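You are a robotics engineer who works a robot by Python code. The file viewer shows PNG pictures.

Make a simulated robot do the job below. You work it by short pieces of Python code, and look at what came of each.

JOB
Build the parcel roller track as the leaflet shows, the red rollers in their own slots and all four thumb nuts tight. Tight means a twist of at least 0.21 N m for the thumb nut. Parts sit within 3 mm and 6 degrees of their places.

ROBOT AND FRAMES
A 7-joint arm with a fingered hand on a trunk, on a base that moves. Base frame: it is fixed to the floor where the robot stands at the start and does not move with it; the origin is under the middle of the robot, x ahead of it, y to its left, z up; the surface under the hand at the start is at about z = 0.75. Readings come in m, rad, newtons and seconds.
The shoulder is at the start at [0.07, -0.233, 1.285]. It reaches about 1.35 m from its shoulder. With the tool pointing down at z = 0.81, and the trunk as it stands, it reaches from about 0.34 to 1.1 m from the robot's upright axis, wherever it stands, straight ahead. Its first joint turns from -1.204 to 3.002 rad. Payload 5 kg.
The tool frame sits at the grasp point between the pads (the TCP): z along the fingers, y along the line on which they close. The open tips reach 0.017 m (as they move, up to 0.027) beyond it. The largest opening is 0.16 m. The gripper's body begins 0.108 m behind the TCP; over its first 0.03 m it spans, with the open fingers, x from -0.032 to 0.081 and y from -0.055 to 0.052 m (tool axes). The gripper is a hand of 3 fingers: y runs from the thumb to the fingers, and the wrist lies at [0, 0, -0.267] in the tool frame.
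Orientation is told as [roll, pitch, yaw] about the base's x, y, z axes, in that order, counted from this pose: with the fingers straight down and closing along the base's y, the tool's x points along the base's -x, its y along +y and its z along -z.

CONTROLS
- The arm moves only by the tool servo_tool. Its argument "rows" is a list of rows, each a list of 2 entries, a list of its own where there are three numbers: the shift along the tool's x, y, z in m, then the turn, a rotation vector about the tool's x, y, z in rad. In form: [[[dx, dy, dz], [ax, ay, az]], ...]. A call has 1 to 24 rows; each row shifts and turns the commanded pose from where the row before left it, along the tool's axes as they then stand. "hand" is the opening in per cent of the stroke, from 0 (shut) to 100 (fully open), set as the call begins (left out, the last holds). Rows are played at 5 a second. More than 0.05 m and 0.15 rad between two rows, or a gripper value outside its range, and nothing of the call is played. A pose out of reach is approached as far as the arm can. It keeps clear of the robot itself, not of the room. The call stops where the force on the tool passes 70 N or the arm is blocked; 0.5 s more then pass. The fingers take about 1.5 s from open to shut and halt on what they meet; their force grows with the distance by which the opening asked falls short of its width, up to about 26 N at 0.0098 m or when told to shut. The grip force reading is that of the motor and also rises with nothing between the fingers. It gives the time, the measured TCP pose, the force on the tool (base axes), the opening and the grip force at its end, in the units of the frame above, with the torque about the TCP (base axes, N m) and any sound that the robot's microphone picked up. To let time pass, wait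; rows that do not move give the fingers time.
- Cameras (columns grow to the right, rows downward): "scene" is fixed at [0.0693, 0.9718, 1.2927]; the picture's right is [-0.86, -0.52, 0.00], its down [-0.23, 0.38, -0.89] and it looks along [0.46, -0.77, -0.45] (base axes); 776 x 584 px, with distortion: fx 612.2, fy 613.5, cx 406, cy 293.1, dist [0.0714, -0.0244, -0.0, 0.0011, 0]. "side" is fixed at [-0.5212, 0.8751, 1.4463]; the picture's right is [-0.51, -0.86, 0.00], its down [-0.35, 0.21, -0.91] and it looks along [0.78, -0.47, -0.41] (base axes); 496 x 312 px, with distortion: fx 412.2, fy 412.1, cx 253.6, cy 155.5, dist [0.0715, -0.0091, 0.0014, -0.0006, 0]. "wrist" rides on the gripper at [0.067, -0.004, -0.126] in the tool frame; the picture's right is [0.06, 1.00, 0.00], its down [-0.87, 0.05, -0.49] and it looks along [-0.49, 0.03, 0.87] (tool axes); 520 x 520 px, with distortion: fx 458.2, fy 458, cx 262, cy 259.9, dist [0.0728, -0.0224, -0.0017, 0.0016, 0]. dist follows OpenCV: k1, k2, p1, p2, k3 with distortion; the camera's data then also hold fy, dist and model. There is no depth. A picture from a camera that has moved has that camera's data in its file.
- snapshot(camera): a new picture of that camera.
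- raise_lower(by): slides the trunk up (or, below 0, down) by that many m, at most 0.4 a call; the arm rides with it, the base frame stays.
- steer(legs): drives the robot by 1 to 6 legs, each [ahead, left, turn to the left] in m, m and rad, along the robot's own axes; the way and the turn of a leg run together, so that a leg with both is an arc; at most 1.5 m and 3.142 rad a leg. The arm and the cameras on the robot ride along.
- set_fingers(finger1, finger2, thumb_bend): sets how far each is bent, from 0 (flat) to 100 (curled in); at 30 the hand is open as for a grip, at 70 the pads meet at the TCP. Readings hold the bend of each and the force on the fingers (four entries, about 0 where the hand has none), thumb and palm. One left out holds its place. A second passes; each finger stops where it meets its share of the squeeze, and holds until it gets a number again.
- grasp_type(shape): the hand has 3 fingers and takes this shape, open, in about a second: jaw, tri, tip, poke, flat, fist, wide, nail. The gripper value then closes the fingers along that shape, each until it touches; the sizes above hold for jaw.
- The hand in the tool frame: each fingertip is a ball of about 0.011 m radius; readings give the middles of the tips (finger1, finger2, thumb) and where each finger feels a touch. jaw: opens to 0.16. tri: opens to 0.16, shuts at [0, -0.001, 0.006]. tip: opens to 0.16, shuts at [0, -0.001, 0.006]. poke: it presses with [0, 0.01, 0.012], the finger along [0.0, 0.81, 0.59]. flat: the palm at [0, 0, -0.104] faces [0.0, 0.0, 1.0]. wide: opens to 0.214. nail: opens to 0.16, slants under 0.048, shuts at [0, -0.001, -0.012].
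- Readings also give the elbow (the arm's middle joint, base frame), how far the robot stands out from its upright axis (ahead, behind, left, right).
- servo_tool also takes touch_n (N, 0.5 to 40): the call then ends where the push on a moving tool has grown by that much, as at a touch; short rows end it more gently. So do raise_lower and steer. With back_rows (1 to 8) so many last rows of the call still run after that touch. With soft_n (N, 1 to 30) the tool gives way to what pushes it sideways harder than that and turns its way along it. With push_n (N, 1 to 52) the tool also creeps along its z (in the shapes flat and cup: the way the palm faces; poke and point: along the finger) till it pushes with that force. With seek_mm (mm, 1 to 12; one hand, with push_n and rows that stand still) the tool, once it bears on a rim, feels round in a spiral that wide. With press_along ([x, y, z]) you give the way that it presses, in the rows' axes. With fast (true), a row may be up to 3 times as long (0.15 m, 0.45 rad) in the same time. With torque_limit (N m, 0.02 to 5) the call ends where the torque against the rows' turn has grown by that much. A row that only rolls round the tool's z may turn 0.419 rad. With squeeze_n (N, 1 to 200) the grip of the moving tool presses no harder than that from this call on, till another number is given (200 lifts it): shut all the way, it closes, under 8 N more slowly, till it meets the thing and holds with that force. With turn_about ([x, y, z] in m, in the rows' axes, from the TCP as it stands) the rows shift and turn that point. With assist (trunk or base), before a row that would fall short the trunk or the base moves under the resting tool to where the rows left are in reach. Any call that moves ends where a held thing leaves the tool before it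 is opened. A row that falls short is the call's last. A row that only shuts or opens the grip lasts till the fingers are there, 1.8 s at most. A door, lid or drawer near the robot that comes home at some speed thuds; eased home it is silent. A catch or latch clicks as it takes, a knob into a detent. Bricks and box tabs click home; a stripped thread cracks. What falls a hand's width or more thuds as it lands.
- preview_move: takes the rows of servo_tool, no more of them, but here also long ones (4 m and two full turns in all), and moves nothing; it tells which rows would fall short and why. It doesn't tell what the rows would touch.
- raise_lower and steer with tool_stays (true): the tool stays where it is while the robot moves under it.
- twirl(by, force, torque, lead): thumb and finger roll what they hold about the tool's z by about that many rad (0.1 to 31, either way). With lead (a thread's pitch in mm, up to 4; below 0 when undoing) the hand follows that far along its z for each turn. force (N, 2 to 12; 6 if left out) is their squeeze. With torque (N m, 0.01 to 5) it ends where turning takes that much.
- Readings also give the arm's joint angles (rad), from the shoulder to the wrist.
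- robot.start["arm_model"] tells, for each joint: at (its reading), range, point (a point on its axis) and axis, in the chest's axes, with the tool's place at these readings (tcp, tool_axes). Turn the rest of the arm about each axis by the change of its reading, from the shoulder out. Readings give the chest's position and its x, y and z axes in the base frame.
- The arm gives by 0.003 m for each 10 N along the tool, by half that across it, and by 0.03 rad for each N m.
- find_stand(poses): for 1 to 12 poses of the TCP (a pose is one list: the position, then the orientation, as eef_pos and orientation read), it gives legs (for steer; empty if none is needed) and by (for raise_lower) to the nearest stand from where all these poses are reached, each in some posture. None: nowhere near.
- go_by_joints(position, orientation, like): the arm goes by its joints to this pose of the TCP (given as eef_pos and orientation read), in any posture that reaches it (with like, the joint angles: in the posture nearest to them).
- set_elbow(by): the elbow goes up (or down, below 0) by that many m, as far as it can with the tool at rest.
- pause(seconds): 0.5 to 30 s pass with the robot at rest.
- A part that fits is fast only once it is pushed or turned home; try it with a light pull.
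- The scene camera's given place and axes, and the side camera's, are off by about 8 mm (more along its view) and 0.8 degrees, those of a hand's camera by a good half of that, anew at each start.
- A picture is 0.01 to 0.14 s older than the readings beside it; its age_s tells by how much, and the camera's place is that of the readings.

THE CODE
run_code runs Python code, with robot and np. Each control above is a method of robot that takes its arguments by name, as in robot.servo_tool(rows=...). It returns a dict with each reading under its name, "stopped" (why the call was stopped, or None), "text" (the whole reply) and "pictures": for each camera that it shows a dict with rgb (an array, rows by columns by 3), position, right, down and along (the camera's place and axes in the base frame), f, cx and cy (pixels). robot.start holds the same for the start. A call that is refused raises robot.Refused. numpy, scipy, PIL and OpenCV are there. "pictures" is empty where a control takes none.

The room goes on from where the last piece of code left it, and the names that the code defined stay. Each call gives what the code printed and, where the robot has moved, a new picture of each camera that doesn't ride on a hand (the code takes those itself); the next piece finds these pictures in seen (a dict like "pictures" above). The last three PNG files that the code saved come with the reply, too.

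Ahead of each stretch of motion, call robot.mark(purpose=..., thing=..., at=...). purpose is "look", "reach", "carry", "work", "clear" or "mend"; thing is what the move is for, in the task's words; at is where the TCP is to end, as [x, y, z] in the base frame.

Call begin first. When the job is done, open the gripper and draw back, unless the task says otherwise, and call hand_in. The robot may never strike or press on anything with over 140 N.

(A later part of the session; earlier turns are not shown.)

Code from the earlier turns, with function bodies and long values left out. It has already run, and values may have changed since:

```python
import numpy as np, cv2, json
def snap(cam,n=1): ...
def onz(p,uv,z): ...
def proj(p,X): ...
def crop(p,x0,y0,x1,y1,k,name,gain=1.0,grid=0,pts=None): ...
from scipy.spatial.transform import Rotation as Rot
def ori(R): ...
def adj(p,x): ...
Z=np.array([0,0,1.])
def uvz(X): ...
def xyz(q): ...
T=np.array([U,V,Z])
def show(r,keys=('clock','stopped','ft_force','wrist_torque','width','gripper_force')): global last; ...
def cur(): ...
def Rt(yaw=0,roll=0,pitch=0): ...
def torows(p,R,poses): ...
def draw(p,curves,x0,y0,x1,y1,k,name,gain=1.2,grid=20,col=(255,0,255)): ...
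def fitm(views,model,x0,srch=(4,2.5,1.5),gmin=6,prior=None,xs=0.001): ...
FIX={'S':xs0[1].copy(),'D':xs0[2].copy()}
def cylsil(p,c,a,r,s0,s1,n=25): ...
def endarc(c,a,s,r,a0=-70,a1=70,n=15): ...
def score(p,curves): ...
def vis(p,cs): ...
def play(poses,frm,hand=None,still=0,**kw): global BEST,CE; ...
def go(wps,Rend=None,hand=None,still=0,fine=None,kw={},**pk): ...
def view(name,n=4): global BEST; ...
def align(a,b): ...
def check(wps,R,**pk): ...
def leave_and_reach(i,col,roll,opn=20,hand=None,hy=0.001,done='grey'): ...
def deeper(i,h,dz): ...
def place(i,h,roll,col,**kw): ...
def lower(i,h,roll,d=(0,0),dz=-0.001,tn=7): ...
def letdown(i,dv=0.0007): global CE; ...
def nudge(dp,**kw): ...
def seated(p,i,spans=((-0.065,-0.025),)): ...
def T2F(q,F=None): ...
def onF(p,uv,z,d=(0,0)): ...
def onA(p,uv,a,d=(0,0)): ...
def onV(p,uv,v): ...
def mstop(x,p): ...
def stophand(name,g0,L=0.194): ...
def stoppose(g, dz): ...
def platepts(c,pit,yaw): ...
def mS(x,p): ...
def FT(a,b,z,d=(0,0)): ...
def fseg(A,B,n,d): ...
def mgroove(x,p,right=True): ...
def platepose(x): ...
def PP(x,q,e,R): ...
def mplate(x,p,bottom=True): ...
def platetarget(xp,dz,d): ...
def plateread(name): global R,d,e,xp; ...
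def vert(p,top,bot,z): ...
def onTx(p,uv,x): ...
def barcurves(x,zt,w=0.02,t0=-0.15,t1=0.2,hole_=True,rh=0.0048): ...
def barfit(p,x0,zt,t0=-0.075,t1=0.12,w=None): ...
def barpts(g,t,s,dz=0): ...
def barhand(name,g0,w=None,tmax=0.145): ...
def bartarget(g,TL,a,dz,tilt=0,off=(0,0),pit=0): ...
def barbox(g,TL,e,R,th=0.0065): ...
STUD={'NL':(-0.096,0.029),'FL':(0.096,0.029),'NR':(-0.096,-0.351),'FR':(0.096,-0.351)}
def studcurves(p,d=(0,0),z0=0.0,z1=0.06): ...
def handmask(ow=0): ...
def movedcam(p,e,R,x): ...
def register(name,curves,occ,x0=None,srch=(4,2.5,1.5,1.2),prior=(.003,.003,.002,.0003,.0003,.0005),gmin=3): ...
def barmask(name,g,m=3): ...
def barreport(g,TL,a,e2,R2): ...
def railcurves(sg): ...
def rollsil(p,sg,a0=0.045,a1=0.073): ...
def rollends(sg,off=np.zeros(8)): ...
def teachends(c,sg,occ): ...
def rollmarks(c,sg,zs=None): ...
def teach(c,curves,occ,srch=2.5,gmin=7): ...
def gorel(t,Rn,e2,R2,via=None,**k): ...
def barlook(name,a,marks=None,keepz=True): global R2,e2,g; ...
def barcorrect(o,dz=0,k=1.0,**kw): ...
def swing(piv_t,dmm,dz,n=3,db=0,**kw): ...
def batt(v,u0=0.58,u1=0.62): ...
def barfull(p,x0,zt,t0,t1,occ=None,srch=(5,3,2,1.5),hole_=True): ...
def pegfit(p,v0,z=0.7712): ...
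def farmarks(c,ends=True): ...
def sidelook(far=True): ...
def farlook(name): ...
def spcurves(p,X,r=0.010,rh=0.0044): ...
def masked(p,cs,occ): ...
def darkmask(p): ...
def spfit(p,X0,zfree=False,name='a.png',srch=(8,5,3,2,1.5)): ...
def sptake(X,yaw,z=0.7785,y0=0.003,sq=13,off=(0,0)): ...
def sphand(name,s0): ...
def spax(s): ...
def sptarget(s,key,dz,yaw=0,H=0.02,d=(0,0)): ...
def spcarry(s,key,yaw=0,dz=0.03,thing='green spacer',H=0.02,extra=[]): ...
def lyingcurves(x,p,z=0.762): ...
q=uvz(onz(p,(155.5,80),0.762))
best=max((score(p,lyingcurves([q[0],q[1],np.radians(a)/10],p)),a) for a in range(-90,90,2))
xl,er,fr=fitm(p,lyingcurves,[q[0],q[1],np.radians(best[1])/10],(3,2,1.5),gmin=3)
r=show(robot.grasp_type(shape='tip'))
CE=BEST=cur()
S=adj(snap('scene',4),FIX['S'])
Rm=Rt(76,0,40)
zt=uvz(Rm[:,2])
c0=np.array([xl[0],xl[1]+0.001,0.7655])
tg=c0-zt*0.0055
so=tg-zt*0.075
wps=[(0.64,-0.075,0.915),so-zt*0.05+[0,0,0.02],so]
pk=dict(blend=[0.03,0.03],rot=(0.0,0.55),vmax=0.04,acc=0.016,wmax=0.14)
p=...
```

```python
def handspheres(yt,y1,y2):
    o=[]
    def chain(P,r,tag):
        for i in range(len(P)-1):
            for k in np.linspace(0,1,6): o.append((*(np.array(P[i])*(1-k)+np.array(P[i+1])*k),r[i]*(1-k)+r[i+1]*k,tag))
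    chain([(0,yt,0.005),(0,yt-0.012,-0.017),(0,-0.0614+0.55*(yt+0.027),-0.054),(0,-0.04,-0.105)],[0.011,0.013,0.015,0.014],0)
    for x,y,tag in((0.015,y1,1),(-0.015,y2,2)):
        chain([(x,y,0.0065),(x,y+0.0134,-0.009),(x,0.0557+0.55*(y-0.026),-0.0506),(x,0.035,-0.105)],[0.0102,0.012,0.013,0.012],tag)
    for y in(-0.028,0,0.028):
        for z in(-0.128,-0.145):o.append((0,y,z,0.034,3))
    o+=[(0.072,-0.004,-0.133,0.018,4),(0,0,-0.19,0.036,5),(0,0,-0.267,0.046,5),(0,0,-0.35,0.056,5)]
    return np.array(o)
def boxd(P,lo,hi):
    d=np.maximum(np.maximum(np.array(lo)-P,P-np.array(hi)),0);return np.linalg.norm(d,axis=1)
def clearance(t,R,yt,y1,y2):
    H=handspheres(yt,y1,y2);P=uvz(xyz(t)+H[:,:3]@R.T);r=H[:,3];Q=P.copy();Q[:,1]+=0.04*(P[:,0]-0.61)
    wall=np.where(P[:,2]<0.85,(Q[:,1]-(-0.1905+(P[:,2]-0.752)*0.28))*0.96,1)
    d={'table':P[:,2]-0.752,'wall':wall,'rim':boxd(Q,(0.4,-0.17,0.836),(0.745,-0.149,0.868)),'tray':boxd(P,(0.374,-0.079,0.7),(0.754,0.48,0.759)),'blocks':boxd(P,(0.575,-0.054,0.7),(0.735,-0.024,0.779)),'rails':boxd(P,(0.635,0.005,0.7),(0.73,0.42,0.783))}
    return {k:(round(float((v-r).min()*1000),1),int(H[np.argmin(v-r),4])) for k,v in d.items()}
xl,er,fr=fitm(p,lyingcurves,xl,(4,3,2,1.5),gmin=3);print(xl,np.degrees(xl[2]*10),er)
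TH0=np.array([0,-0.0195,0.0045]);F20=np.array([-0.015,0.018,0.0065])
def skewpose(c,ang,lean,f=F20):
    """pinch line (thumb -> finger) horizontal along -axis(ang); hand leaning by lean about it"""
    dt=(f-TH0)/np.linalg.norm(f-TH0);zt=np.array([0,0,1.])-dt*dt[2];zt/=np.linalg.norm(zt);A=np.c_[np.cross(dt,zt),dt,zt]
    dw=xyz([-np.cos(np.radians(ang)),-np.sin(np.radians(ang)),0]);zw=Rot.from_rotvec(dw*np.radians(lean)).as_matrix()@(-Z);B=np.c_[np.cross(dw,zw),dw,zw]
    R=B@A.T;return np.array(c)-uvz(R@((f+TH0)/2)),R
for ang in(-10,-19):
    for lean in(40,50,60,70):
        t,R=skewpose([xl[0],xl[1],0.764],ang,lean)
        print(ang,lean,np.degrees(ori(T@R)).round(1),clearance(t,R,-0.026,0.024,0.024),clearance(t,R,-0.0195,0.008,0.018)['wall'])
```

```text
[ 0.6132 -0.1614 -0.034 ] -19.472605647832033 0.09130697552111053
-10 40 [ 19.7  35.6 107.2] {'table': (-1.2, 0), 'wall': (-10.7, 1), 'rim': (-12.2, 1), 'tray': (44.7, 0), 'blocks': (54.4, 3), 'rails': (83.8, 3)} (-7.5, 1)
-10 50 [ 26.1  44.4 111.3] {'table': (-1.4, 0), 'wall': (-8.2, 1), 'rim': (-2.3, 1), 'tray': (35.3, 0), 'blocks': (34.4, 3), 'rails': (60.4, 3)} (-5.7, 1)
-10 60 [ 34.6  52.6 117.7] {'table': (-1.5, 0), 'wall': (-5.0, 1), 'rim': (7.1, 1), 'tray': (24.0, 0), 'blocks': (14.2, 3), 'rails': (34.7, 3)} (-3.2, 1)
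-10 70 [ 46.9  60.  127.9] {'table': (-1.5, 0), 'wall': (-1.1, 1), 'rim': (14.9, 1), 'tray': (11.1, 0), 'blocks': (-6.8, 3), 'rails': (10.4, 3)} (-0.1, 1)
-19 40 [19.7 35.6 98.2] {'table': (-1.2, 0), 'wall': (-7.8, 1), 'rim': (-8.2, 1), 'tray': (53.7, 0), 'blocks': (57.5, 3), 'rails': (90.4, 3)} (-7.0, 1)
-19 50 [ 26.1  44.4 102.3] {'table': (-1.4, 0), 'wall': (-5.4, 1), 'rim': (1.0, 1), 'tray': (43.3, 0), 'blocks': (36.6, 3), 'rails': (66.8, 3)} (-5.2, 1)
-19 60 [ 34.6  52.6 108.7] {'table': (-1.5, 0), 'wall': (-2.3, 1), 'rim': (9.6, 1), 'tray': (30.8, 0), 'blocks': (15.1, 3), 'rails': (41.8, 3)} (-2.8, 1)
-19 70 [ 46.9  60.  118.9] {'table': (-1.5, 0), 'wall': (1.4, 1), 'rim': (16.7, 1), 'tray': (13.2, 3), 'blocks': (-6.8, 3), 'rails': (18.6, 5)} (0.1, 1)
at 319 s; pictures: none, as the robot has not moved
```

```python
r=show(robot.set_fingers(finger1=100));print(r['fingertips'],r['bend'],r['finger forces'],r['shape'])
p=view('T3');crop(p,0,0,520,520,2,'a.png',1.5,20)
S=adj(snap('scene',4),FIX['S']);crop(S,340,190,460,310,8,'b.png',1.8,10)
```

```text
uvz [ 0.6274 -0.11    0.8271] rpy(table) [-0.23 39.99 75.84] clock=320.1 stopped=None ft_force=[0.3, 0.5, -0.2] wrist_torque=[-0.01, -0.01, -0.02] width=0.0175 gripper_force=0.0
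[[0.0151, -0.0001, -0.004], [-0.0147, 0.0261, 0.0066], [-0.0005, -0.0284, 0.0056]] [76.0, 62.0, 62.0] [0.1, 0.1, 0.0, 0.1, 0.1, 0.0] fingers
T3 tool [ 0.6273 -0.1094  0.827 ] [-0.2  40.04 75.8 ] cam-eef [-0.2  1.2 -0.2]
at 320 s; pictures: scene, side, a.png, b.png
```

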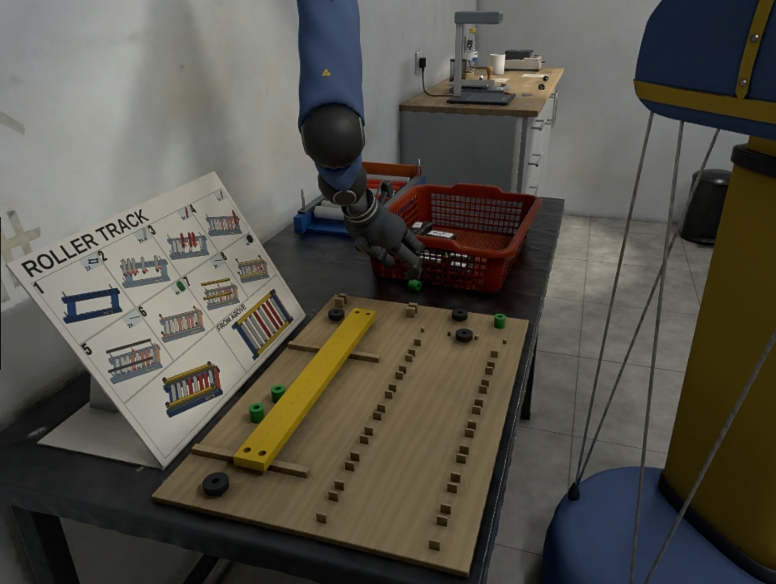

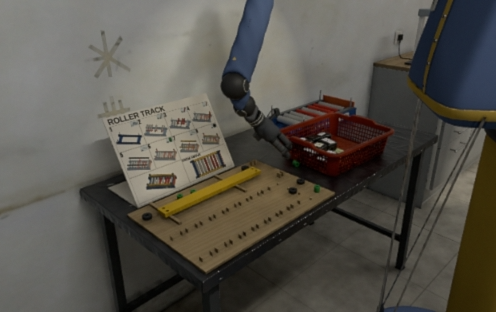

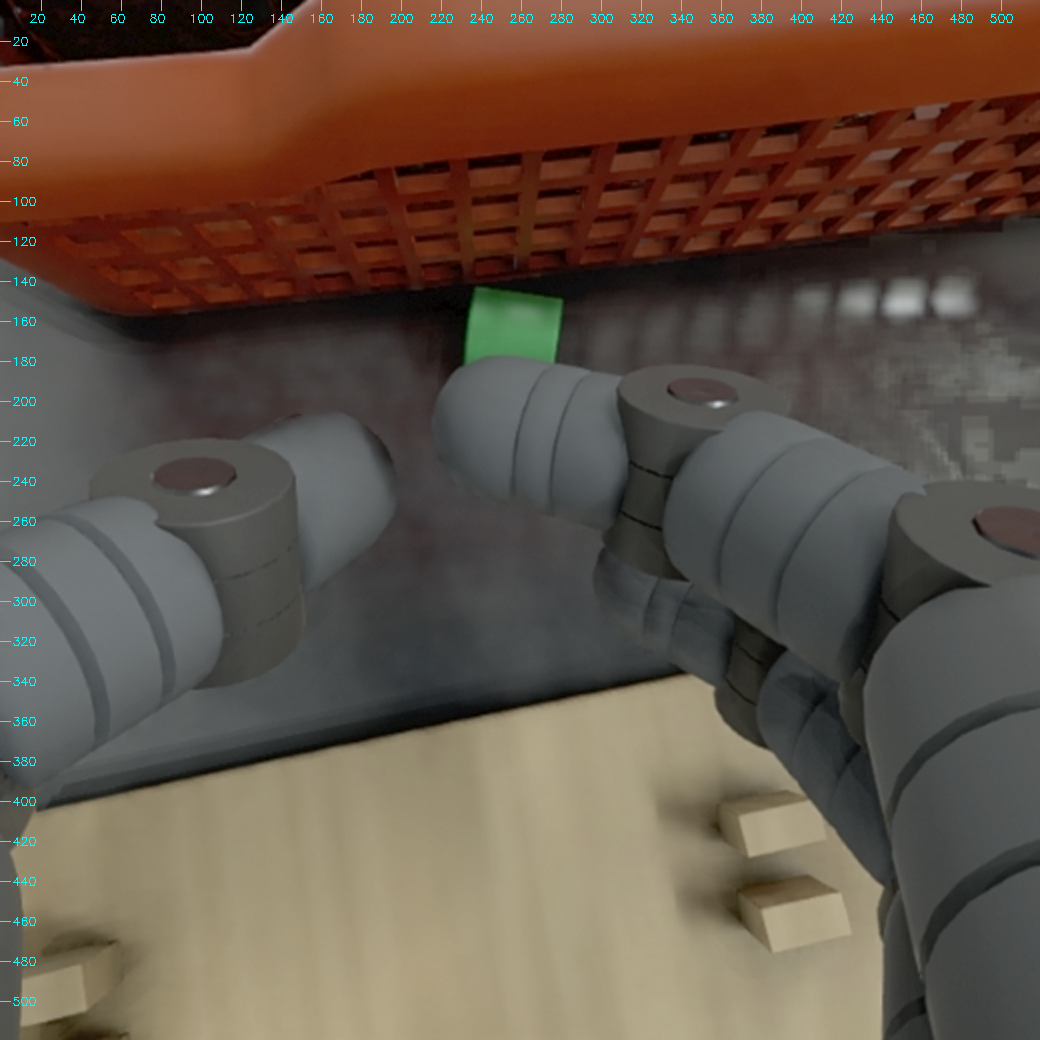

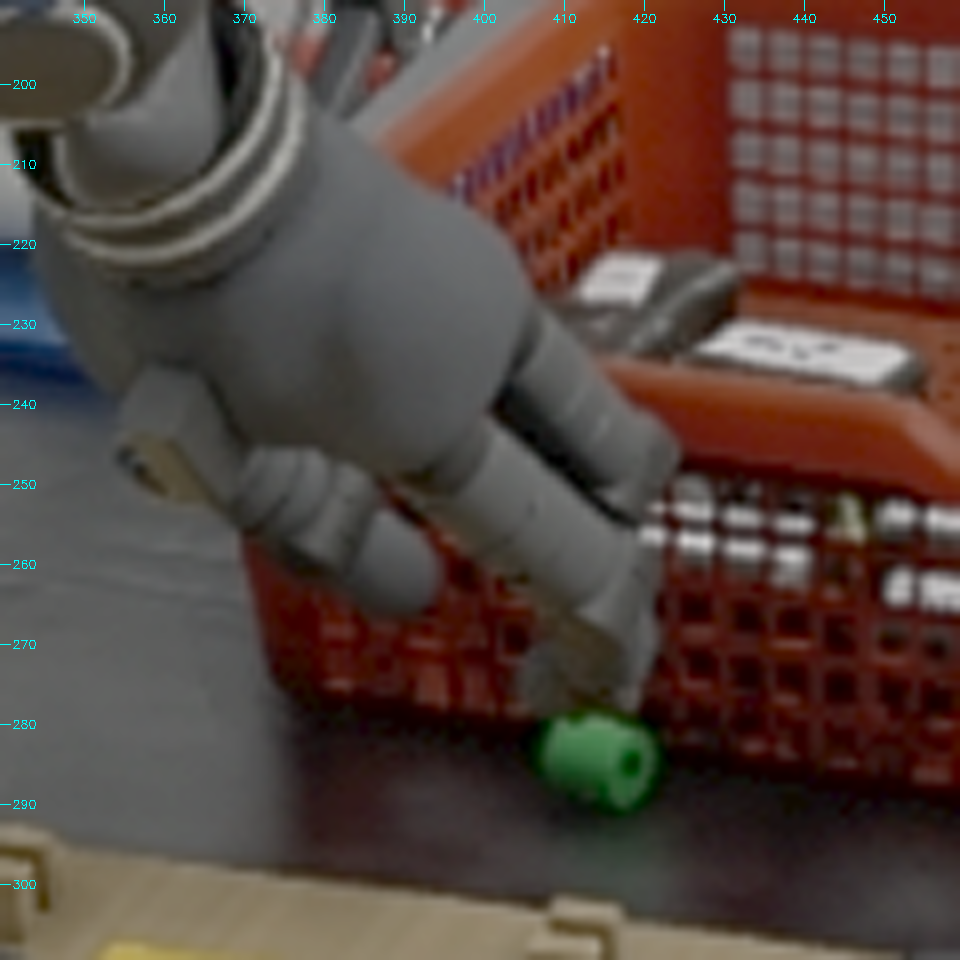

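```python
_hs=handspheres
def handspheres(yt,y1,y2):
    H=_hs(yt,y1 if y1 is not None else 0.02,y2)
    if y1 is None:
        P=[(0.015,0,-0.004),(0.015,0.019,-0.011),(0.015,0.046,-0.05),(0.015,0.035,-0.105)];r=[0.0102,0.012,0.013,0.012]
        H=np.r_[H[H[:,4]!=1],[(*(np.array(P[i])*(1-k)+np.array(P[i+1])*k),r[i]*(1-k)+r[i+1]*k,1) for i in range(3) for k in np.linspace(0,1,6)]]
    return H
for ang in(-19,):
    for lean in(45,50,55,60):
        t,R=skewpose([xl[0],xl[1],0.7645],ang,lean)
        print(ang,lean,np.degrees(ori(T@R)).round(1),clearance(t,R,-0.0284,None,0.0261))
t,Rk=skewpose([xl[0],xl[1],0.7645],-19,53);so=t-uvz(Rk[:,2])*0.04+[0,0,0.004]
check([so],Rk);print(t,so)
for k in np.linspace(0,1,6):
    b=uvz(BEST[0]);Ri=BEST[1]@Rot.from_rotvec(Rot.from_matrix(BEST[1].T@Rk).as_rotvec()*k).as_matrix();print(clearance(b*(1-k)+so*k,Ri,-0.0284,None,0.0261))
```

```text
-19 45 [ 22.7  40.1 100. ] {'table': (-1.5, 0), 'wall': (-1.3, 1), 'rim': (-2.3, 1), 'tray': (49.0, 0), 'blocks': (47.6, 3), 'rails': (79.5, 3)}
-19 50 [ 26.1  44.4 102.3] {'table': (-1.6, 0), 'wall': (0.3, 1), 'rim': (2.6, 1), 'tray': (43.5, 0), 'blocks': (37.1, 3), 'rails': (67.2, 3)}
-19 55 [ 30.   48.6 105.1] {'table': (-1.7, 0), 'wall': (1.9, 1), 'rim': (7.0, 1), 'tray': (37.4, 0), 'blocks': (26.4, 3), 'rails': (54.6, 3)}
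-19 60 [ 34.6  52.6 108.7] {'table': (-1.8, 0), 'wall': (3.7, 1), 'rim': (11.8, 1), 'tray': (31.0, 0), 'blocks': (15.6, 3), 'rails': (42.2, 3)}
preview: every row is in reach
[ 0.6154 -0.1622  0.7735] [ 0.6276 -0.1327  0.8016]
{'table': (50.1, 2), 'wall': (36.4, 1), 'rim': (21.4, 1), 'tray': (45.8, 2), 'blocks': (41.5, 2), 'rails': (91.2, 2)}
{'table': (46.5, 2), 'wall': (33.5, 1), 'rim': (17.1, 1), 'tray': (44.4, 2), 'blocks': (42.4, 2), 'rails': (93.1, 2)}
{'table': (43.0, 2), 'wall': (30.7, 1), 'rim': (13.5, 1), 'tray': (43.9, 2), 'blocks': (44.0, 2), 'rails': (92.0, 2)}
{'table': (39.5, 2), 'wall': (27.9, 1), 'rim': (11.4, 1), 'tray': (44.4, 2), 'blocks': (45.6, 2), 'rails': (84.4, 3)}
{'table': (33.1, 0), 'wall': (25.2, 1), 'rim': (10.0, 1), 'tray': (45.5, 2), 'blocks': (47.1, 2), 'rails': (74.3, 3)}
{'table': (26.4, 0), 'wall': (22.5, 1), 'rim': (8.2, 1), 'tray': (43.6, 0), 'blocks': (42.5, 0), 'rails': (64.2, 3)}
at 320 s; pictures: scene, side
```

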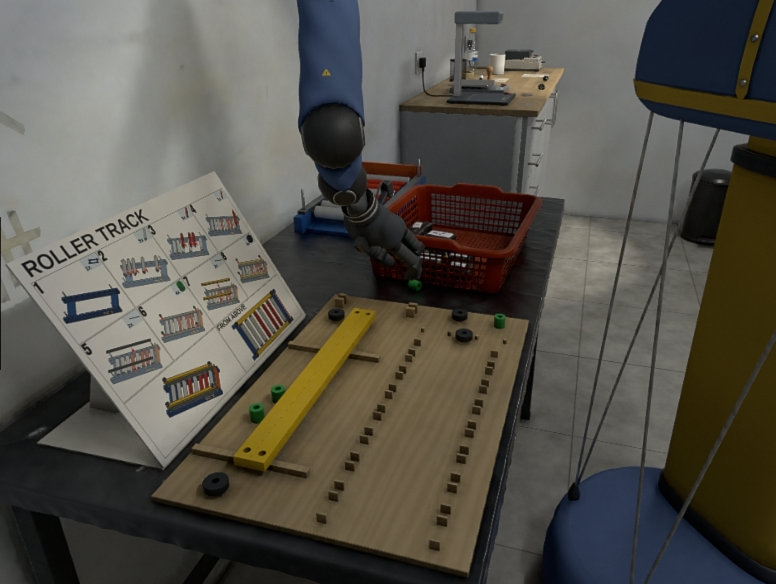

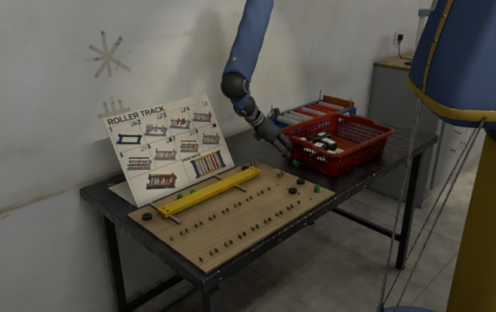

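```python
def pinchpose(c,ang,lean,tilt=2.5):
    t,R=skewpose(c,ang,lean);ax=xyz([np.sin(np.radians(ang)),-np.cos(np.radians(ang)),0]);dR=Rot.from_rotvec(ax*np.radians(tilt)).as_matrix()
    R=dR@R;return np.array(c)-uvz(R@((F20+TH0)/2)),R
t,Rk=pinchpose([xl[0],xl[1],0.7648],-19,56);print(uvz(xyz(t)+Rk@TH0),uvz(xyz(t)+Rk@F20),clearance(t,Rk,-0.0284,None,0.0261))
so=t-uvz(Rk[:,2])*0.04+[0,0,0.004]
CE=BEST
go([so],Rk,acc=0.02,vmax=0.04,fine=True);print(last['fingertips'],last['bend'])
p=view('T4');draw(p,vis(p,lyingcurves(xl,p)),0,0,520,520,2,'a.png',1.5)
```

```text
[ 0.6323 -0.1679  0.7657] [ 0.5941 -0.1548  0.7639] {'table': (-0.2, 0), 'wall': (2.4, 1), 'rim': (9.1, 1), 'tray': (37.9, 0), 'blocks': (25.7, 3), 'rails': (52.6, 3)}
uvz [ 0.6256 -0.1322  0.8006] rpy(table) [ 27.9   50.42 103.34] clock=321.6 stopped=None ft_force=[-0.1, -0.1, 0.8] wrist_torque=[0.0, -0.04, 0.0] width=0.0181 gripper_force=0.1
  rows 5 err mm [-1.3 -1.6  0.3] deg [ 0.32  0.28 -0.16] q [1.497, 0.271, -2.553, 1.489, -1.389, 0.59, 0.117]
  fingers [0.1, 0.1, 0.0, 0.0, 0.0, 0.0] 
[[0.0146, -0.0227, -0.0255], [-0.0147, 0.0261, 0.0066], [-0.0002, -0.0283, 0.0042]] [88.0, 62.0, 62.0]
T4 tool [ 0.6252 -0.1323  0.8013] [ 27.92  50.5  103.3 ] cam-eef [-0.8 -0.2  1.3]
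at 322 s; pictures: scene, side, a.png
```

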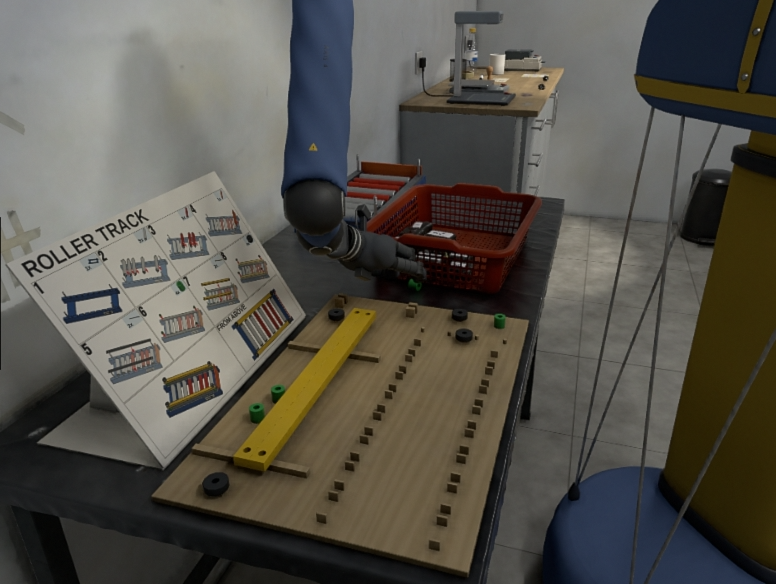

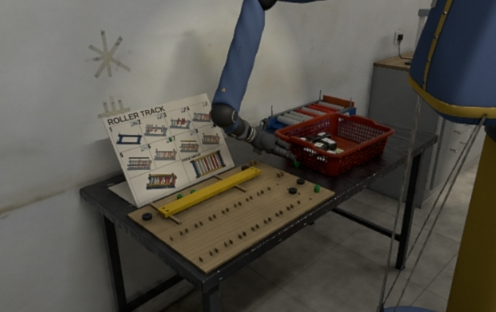

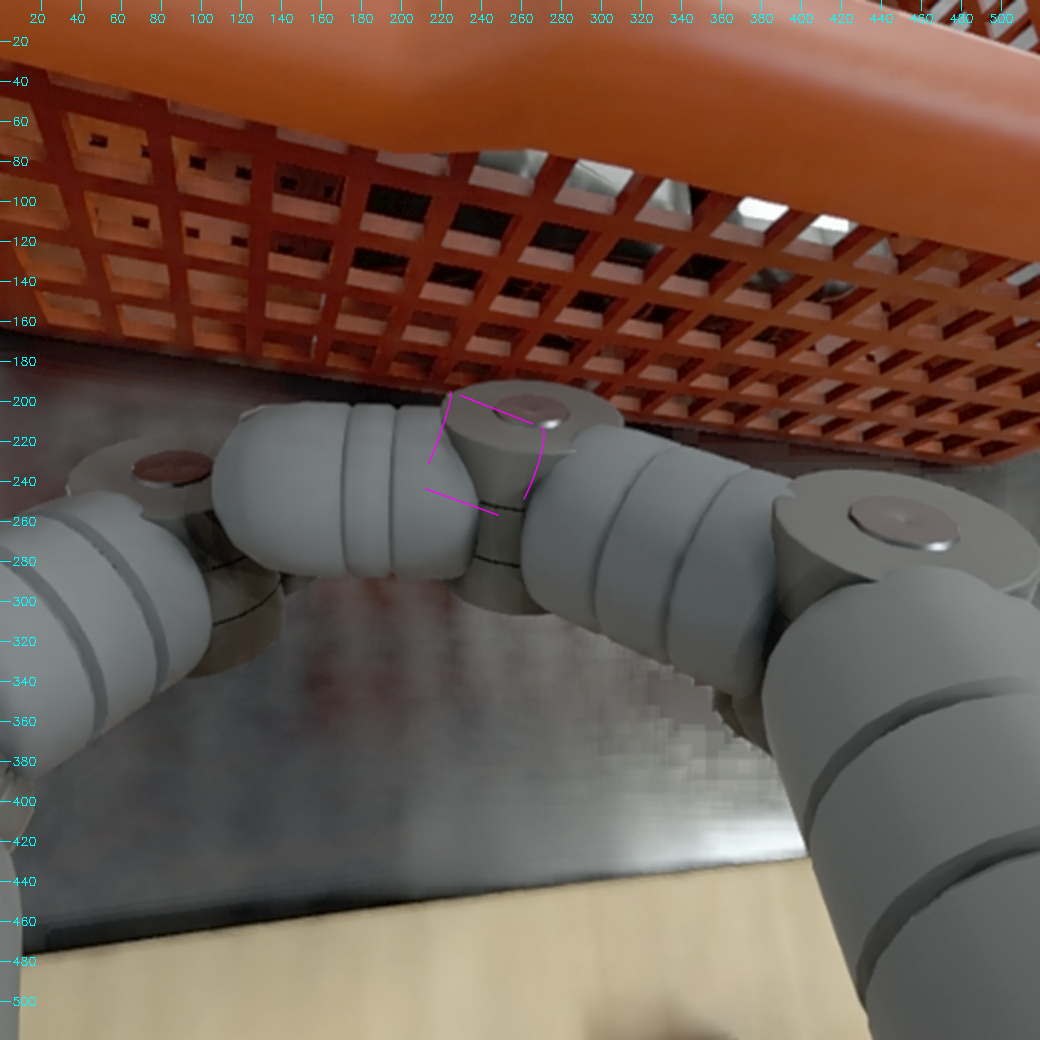

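```python
r=show(robot.set_fingers(finger1=77));print(r['fingertips'],r['bend'])
go([t],Rk,acc=0.004,vmax=0.005,fine=True,kw=dict(touch_n=7));print(last['fingertips'],last['bend'],last.get('touch'))
p=view('T5');draw(p,vis(p,lyingcurves(xl,p)),100,120,420,380,3,'a.png',1.6)
e,R=BEST;print([uvz(e+R@np.array(q)) for q in last['fingertips']],xl)
```

```text
uvz [ 0.6256 -0.1321  0.8006] rpy(table) [ 27.62  50.48 102.88] clock=322.9 stopped=None ft_force=[0.6, 0.1, -0.4] wrist_torque=[0.01, -0.02, 0.0] width=0.0137 gripper_force=0.1
[[0.0149, -0.0061, -0.007], [-0.0147, 0.0261, 0.0066], [0.0002, -0.0282, 0.0049]] [78.0, 62.0, 62.0]
uvz [ 0.6148 -0.161   0.7741] rpy(table) [ 27.44  51.11 103.51] clock=325.4 stopped=None ft_force=[1.7, 2.0, 3.6] wrist_torque=[-0.03, -0.11, 0.02] width=0.0137 gripper_force=3.5
  rows 10 err mm [-0.4  0.6  0.2] deg [-0.28 -0.17  0.36] q [1.456, 0.29, -2.56, 1.503, -1.363, 0.538, 0.143]
  fingers [2.1, 0.0, 0.1, 0.0, 4.1, 0.0] 
[[0.0154, -0.0042, -0.005], [-0.0147, 0.0261, 0.0066], [0.0005, -0.0266, 0.0042]] [77.0, 62.0, 62.0] [[0.0207, -0.0101, 0.0062], None, [-0.0068, -0.0299, 0.0177]]
T5 tool [ 0.614  -0.1611  0.774 ] [ 27.52  51.14 103.54] cam-eef [-1.6 -0.1 -0.3]
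[array([ 0.6217, -0.1672,  0.7875]), array([ 0.5852, -0.1536,  0.7664]), array([ 0.638 , -0.1685,  0.7643])] [ 0.6132 -0.1614 -0.034 ]
at 326 s; pictures: scene, side, a.png
```

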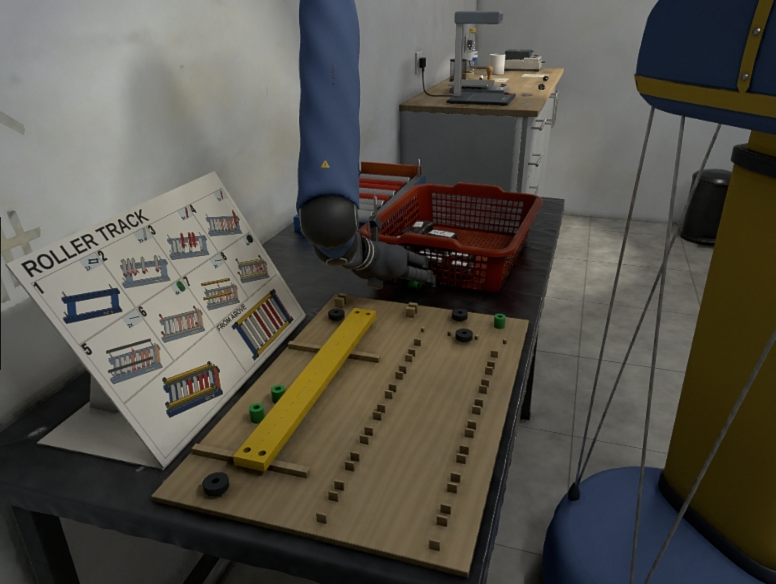

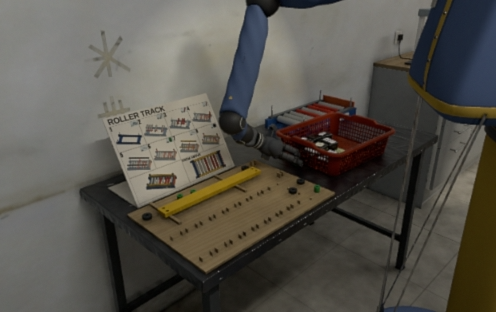

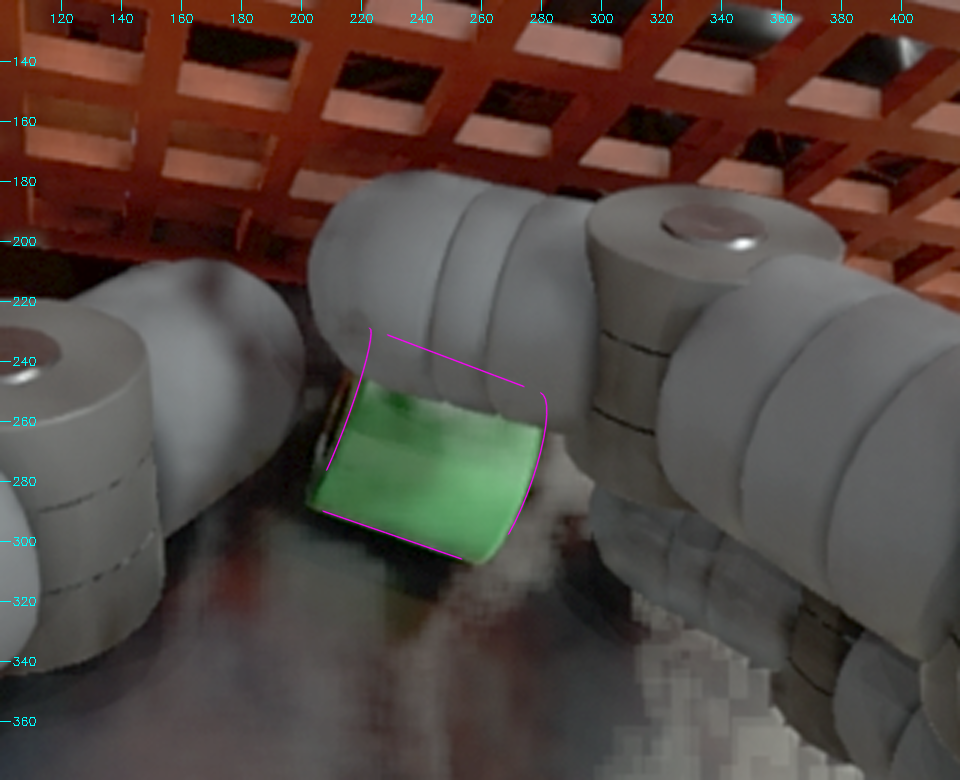

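```python
nudge((0,0.0012,0.001),squeeze_n=8)
r=show(robot.set_fingers(finger2=70,thumb_bend=70));print(r['fingertips'],r['bend'],r['finger forces'],r.get('touch'))
p=view('T6');draw(p,vis(p,lyingcurves(xl,p)),100,120,420,380,3,'a.png',1.6)
e,R=BEST;print([uvz(e+R@np.array(q)) for q in last['fingertips']],xl)
```

```text
uvz [ 0.6151 -0.1608  0.7741] rpy(table) [ 27.44  50.88 103.34] clock=326.3 stopped=None ft_force=[0.1, -1.1, 2.5] wrist_torque=[-0.07, -0.07, 0.0] width=0.013 gripper_force=1.3
  rows 1 err mm [ 1.1 -0.9 -0.9] deg [ 0.26  0.02 -0.14] q [1.456, 0.29, -2.56, 1.499, -1.365, 0.539, 0.141]
  fingers [0.0, 0.0, 0.1, 0.1, 2.6, 0.0] 
uvz [ 0.6159 -0.161   0.773 ] rpy(table) [ 27.67  51.11 103.34] clock=327.6 stopped=None ft_force=[0.9, -0.3, 2.6] wrist_torque=[-0.03, -0.04, 0.02] width=0.0117 gripper_force=1.2
[[0.0149, -0.0037, -0.0047], [-0.0144, 0.015, 0.0068], [0.0004, -0.0242, 0.005]] [77.0, 67.0, 65.0] [0.0, 0.2, 0.0, 0.0, 2.6, 0.0] [None, None, [-0.0065, -0.0256, 0.0179]]
T6 tool [ 0.6156 -0.1607  0.7736] [ 27.66  51.15 103.4 ] cam-eef [-0.7  0.6  1.2]
[array([ 0.6226, -0.1667,  0.7867]), array([ 0.5973, -0.155 ,  0.763 ]), array([ 0.637 , -0.1684,  0.7641])] [ 0.6132 -0.1614 -0.034 ]
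at 328 s; pictures: scene, side, a.png
```

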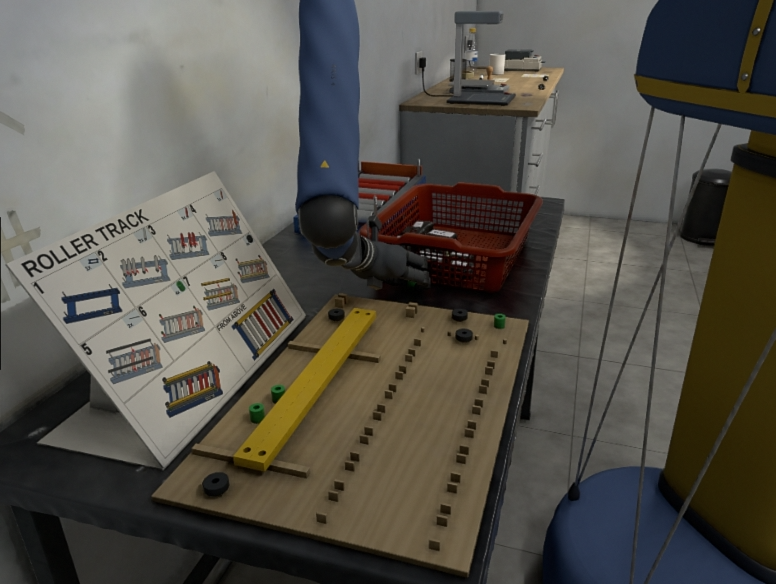

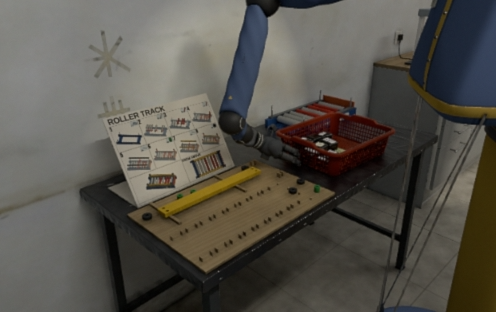

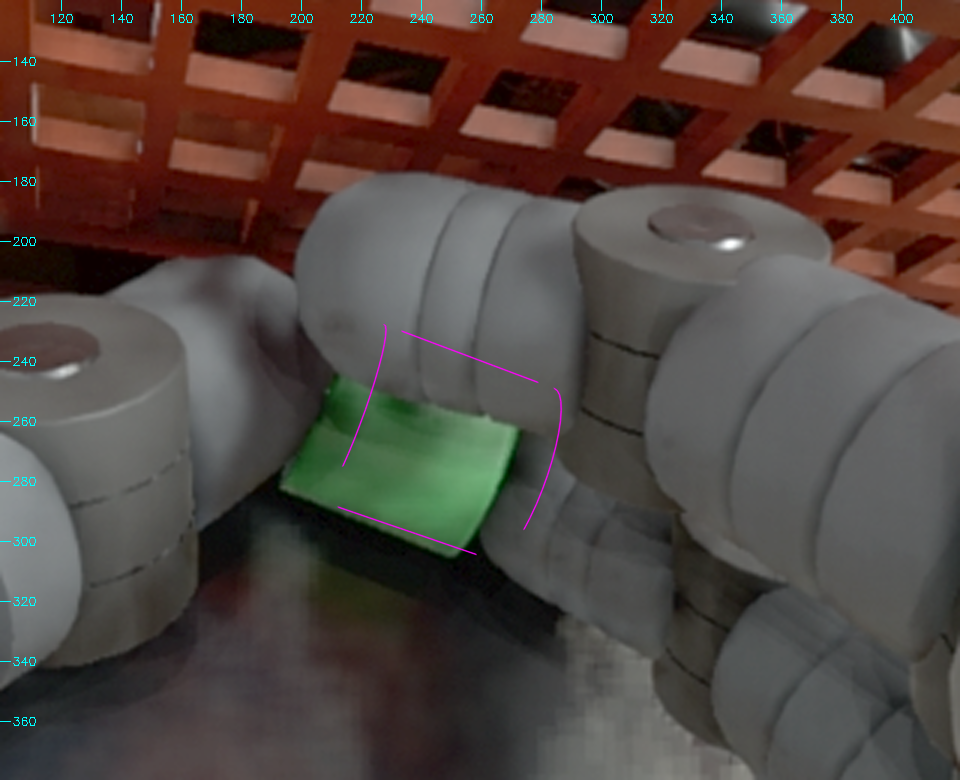

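```python
BEST=cur();play([(BEST[0]+xyz([0,0.001,0.0025]),BEST[1])],BEST,still=3)
print(last['fingertips'],last['bend'],last.get('touch'))
p=view('T7');crop(p,100,120,420,380,3,'a.png',1.6,20)
```

```text
uvz [ 0.616  -0.1598  0.7765] rpy(table) [ 27.67  50.94 103.51] clock=328.7 stopped=None ft_force=[0.4, 0.7, -0.7] wrist_torque=[-0.03, -0.01, 0.04] width=0.0139 gripper_force=1.8
  rows 4 err mm [0.1 0.2 1. ] deg [0.17 0.04 0.17] q [1.459, 0.291, -2.559, 1.503, -1.367, 0.541, 0.141]
  fingers [0.1, 1.9, 0.0, 0.1, 1.9, 0.0] 
[[0.0149, -0.0037, -0.0047], [-0.0152, 0.0098, 0.0062], [0.0001, -0.0265, 0.0062]] [77.0, 70.0, 64.0] [None, [-0.0108, 0.0029, 0.0067], [-0.004, -0.0155, 0.0042]]
T7 tool [ 0.6145 -0.1603  0.7767] [ 27.67  50.95 103.52] cam-eef [-2.9 -1.   0.3]
at 329 s; pictures: scene, side, a.png
```

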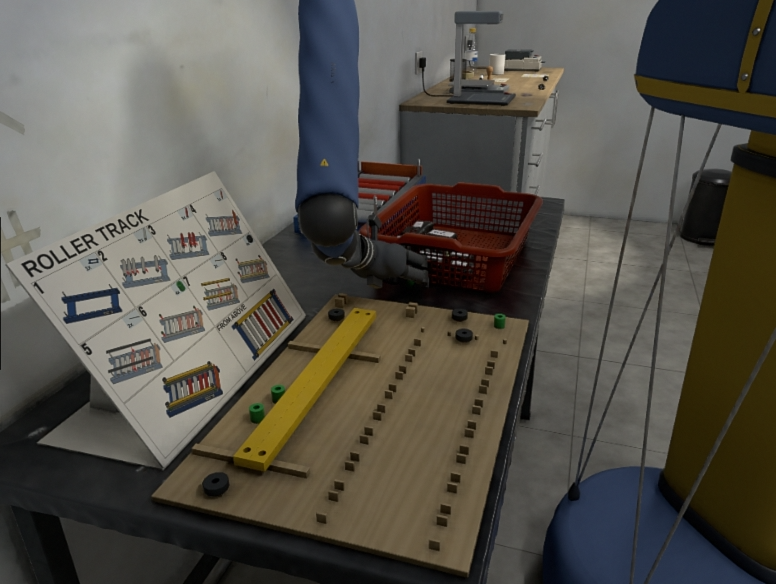

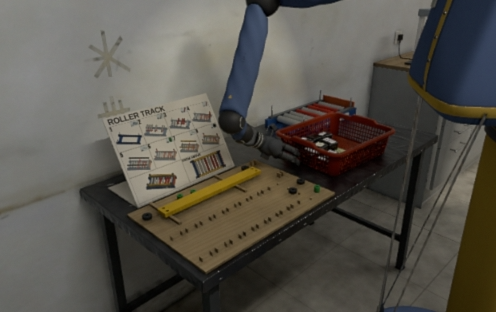

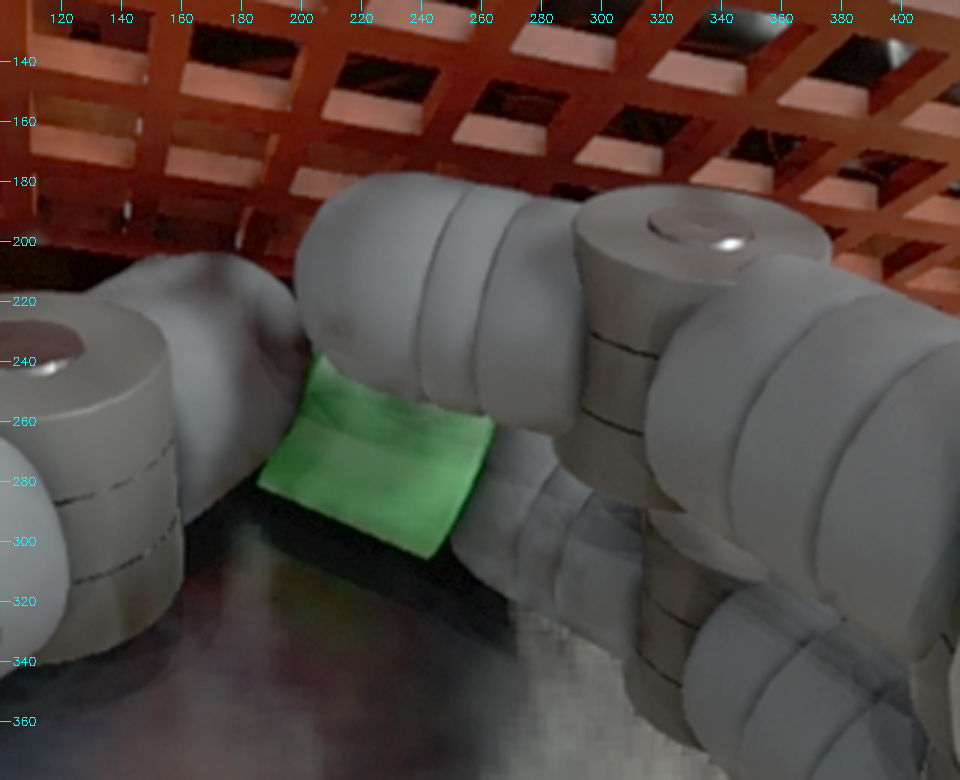

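```python
def prev(poses):
    rows=torows(*CE,[(xyz(t),R) for t,R in poses]);tx=robot.preview_move(rows=rows)['text'].split('\n');print([l for l in tx if ':' not in l[:16]][:3])
TH0=np.array([0.0001,-0.0265,0.006]);F20=np.array([-0.0152,0.0098,0.0062])
PEG=np.array([0.5435,0.160,0.7776])
tp,Rp_=skewpose(PEG+[0,0,0.012],0,10);print(tp,np.degrees(ori(T@Rp_)))
b=uvz(BEST[0]);base=[(b+[0.01,0.05,0.06],BEST[1]),(tp+[0,0,0.03],Rp_),(tp,Rp_)]
st=uvz(FT(*STUD['NR'],0.075))
for yaw,pit in((0,-90),(180,90)):
    for y2 in(0,-25):
        Rv=Rt(yaw,0);Rh=Rot.from_rotvec(Z*np.radians(y2)).as_matrix()@Rt(yaw,0,pit)
        mid=lambda k:Rv@Rot.from_rotvec(Rot.from_matrix(Rv.T@Rh).as_rotvec()*k).as_matrix()
        print(yaw,y2,uvz(Rh[:,2]).round(2),uvz(Rh[:,0]).round(2))
        prev(base+[(PEG+[0,0,0.05],Rv),(PEG,Rv),((0.56,0.1,0.95),Rv),((0.68,-0.35,1.0),mid(0.4)),((0.76,-0.78,0.98),mid(0.8)),(st+[0,0,0.05],Rh),(st-[0,0,0.02],Rh)])
print(robot.start['arm_model'])
```

```text
[0.5419 0.1528 0.7972] [  3.8182   9.2691 108.9997]
0 0 [ 1.  0. -0.] [-0. -0. -1.]
['would fall short: row 7, 8, 9, 10 (row 7: joint 3, 4 at its end (1 is at the shoulder); short by 0.175 m and 0.244 rad; another posture of the arm reaches the last pose; with assist the robot looks for a place from which the rows are in reach)', 'fingertips at the last pose, as now bent (base frame): [[0.952, -0.587, 0.835], [0.96, -0.571, 0.865], [0.968, -0.606, 0.85]]']
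0 -25 [ 0.91 -0.42 -0.  ] [-0.  0. -1.]
['would fall short: row 7, 8, 9, 10 (row 7: joint 3, 4 at its end (1 is at the shoulder); short by 0.139 m and 0.192 rad; another posture of the arm reaches the last pose; with assist the robot looks for a place from which the rows are in reach)', 'fingertips at the last pose, as now bent (base frame): [[0.95, -0.585, 0.835], [0.965, -0.574, 0.865], [0.957, -0.609, 0.85]]']
180 0 [ 1. -0. -0.] [ 0. -0.  1.]
['would fall short: row 7, 8, 9, 10 (row 7: joint 3, 4 at its end (1 is at the shoulder); short by 0.178 m and 0.244 rad; another posture of the arm reaches the last pose; with assist the robot looks for a place from which the rows are in reach)', 'fingertips at the last pose, as now bent (base frame): [[0.95, -0.58, 0.865], [0.965, -0.59, 0.835], [0.955, -0.555, 0.85]]']
180 -25 [ 0.91 -0.42 -0.  ] [ 0. -0.  1.]
['would fall short: row 7, 8, 9, 10 (row 7: joint 3, 4 at its end (1 is at the shoulder); short by 0.145 m and 0.192 rad; another posture of the arm reaches the last pose; with assist the robot looks for a place from which the rows are in reach)', 'fingertips at the last pose, as now bent (base frame): [[0.952, -0.577, 0.865], [0.961, -0.593, 0.835], [0.967, -0.558, 0.85]]']
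{'at': [1.96803, -0.40474, -1.39557, 1.89962, -1.46102, 0.3454, 2.35567], 'range': [[-1.15192, 2.96706], [-0.40143, 2.56563], [-2.56563, 2.56563], [0.03491, 2.51327], [-1.46608, 1.46608], [-2.00713, 2.00713], [-3.00197, 3.00197]], 'point': [[0.0657, -0.1459, 0.0007], [0.0657, -0.2339, 0.0006], [0.2083, -0.1675, 0.0611], [0.525, 0.0213, 0.2024], [0.2634, 0.3558, 0.1702], [0.2865, 0.3784, 0.0816], [0.2868, 0.3784, 0.0266]], 'axis': [[0.0, -1.0, -0.0005], [0.39, 0.0005, -0.9208], [0.8464, 0.3936, 0.3587], [-0.3208, -0.1608, 0.9334], [0.6638, 0.6649, 0.3426], [-0.7068, 0.7074, -0.0036], [0.0056, 0.0005, -1.0]], 'slides': [False, False, False, False, False, False, False], 'tcp': [0.2879, 0.3785, -0.1851], 'tool_axes': [[-1.0, 0.0, -0.0056], [0.0, 1.0, 0.0005], [0.0056, 0.0005, -1.0]]}
at 329 s; pictures: scene, side
```

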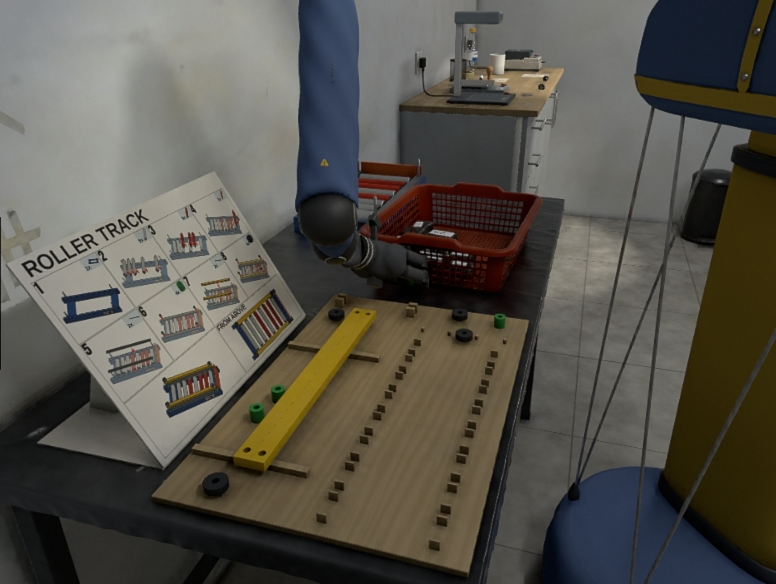

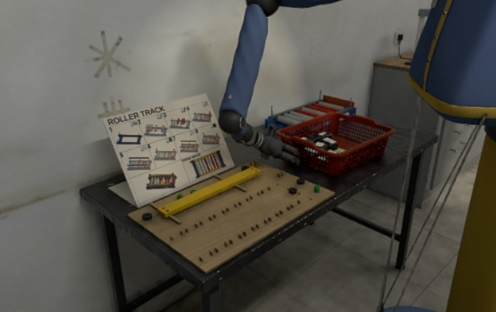

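```python
for yaw,pit in((0,-90),(180,90)):
    for y2 in(-20,0,20,40):
        Rv=Rt(yaw,0);Rh=Rot.from_rotvec(Z*np.radians(y2)).as_matrix()@Rt(yaw,0,pit)
        mid=lambda k:Rv@Rot.from_rotvec(Rot.from_matrix(Rv.T@Rh).as_rotvec()*k).as_matrix()
        print(yaw,y2,uvz(Rh[:,2]).round(2),uvz(Rh[:,0]).round(2))
        prev(base+[(PEG+[0,0,0.05],Rv),(PEG,Rv),((0.56,0.1,0.93),Rv),((0.76,-0.45,0.93),mid(0.05)),((0.78,-0.78,0.93),mid(0.5)),(st+[0,0,0.05],Rh),(st-[0,0,0.02],Rh)])
print(last['chest position'],last['elbow'] if 'elbow' in last else '')
```

```text
0 -20 [ 0.94 -0.34 -0.  ] [-0.  0. -1.]
['would fall short: row 9, 10 (row 9: joint 2, 3 at its end (1 is at the shoulder); short by 0.01 m and 0.314 rad; another posture of the arm reaches the last pose; with assist the robot looks for a place from which the rows are in reach)', 'fingertips at the last pose, as now bent (base frame): [[0.951, -0.586, 0.835], [0.964, -0.573, 0.865], [0.959, -0.609, 0.85]]']
0 0 [ 1.  0. -0.] [-0. -0. -1.]
['would fall short: row 9, 10 (row 9: joint 2, 3 at its end (1 is at the shoulder); short by 0.006 m and 0.192 rad; another posture of the arm reaches the last pose; with assist the robot looks for a place from which the rows are in reach)', 'fingertips at the last pose, as now bent (base frame): [[0.952, -0.587, 0.835], [0.96, -0.571, 0.865], [0.968, -0.606, 0.85]]']
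0 20 [ 0.94  0.34 -0.  ] [-0. -0. -1.]
['would fall short: row 10 (row 10: joint 2, 3 at its end (1 is at the shoulder); short by 0.06 m and 0.0 rad; another posture of the arm reaches the last pose; with assist the robot looks for a place from which the rows are in reach)', 'fingertips at the last pose, as now bent (base frame): [[0.954, -0.588, 0.835], [0.956, -0.57, 0.865], [0.975, -0.6, 0.85]]']
0 40 [ 0.77  0.64 -0.  ] [-0. -0. -1.]
['every row is in reach', 'fingertips at the last pose, as now bent (base frame): [[0.956, -0.589, 0.835], [0.952, -0.571, 0.865], [0.98, -0.592, 0.85]]']
180 -20 [ 0.94 -0.34 -0.  ] [ 0. -0.  1.]
['would fall short: row 9, 10 (row 9: joint 7 at its end (1 is at the shoulder); short by 0.013 m and 0.419 rad; another posture of the arm reaches the last pose; with assist the robot looks for a place from which the rows are in reach)', 'fingertips at the last pose, as now bent (base frame): [[0.951, -0.578, 0.865], [0.962, -0.593, 0.835], [0.964, -0.557, 0.85]]']
180 0 [ 1. -0. -0.] [ 0. -0.  1.]
['would fall short: row 9, 10 (row 9: joint 5, 7 at its end (1 is at the shoulder); short by 0.011 m and 0.367 rad; another posture of the arm reaches the last pose; with assist the robot looks for a place from which the rows are in reach)', 'fingertips at the last pose, as now bent (base frame): [[0.95, -0.58, 0.865], [0.965, -0.59, 0.835], [0.955, -0.556, 0.85]]']
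180 20 [ 0.94  0.34 -0.  ] [0. 0. 1.]
['would fall short: row 9, 10 (row 9: joint 3, 5 at its end (1 is at the shoulder); short by 0.012 m and 0.367 rad; another posture of the arm reaches the last pose; with assist the robot looks for a place from which the rows are in reach)', 'fingertips at the last pose, as now bent (base frame): [[0.949, -0.582, 0.865], [0.967, -0.587, 0.835], [0.946, -0.557, 0.85]]']
180 40 [ 0.77  0.64 -0.  ] [0. 0. 1.]
['would fall short: row 9, 10 (row 9: joint 3, 7 at its end (1 is at the shoulder); short by 0.016 m and 0.541 rad; another posture of the arm reaches the last pose; with assist the robot looks for a place from which the rows are in reach)', 'fingertips at the last pose, as now bent (base frame): [[0.95, -0.584, 0.865], [0.968, -0.582, 0.835], [0.938, -0.562, 0.85]]']
[0.0736, -0.1844, 1.448] [0.729, 0.0812, 1.3557]
at 329 s; pictures: scene, side
```

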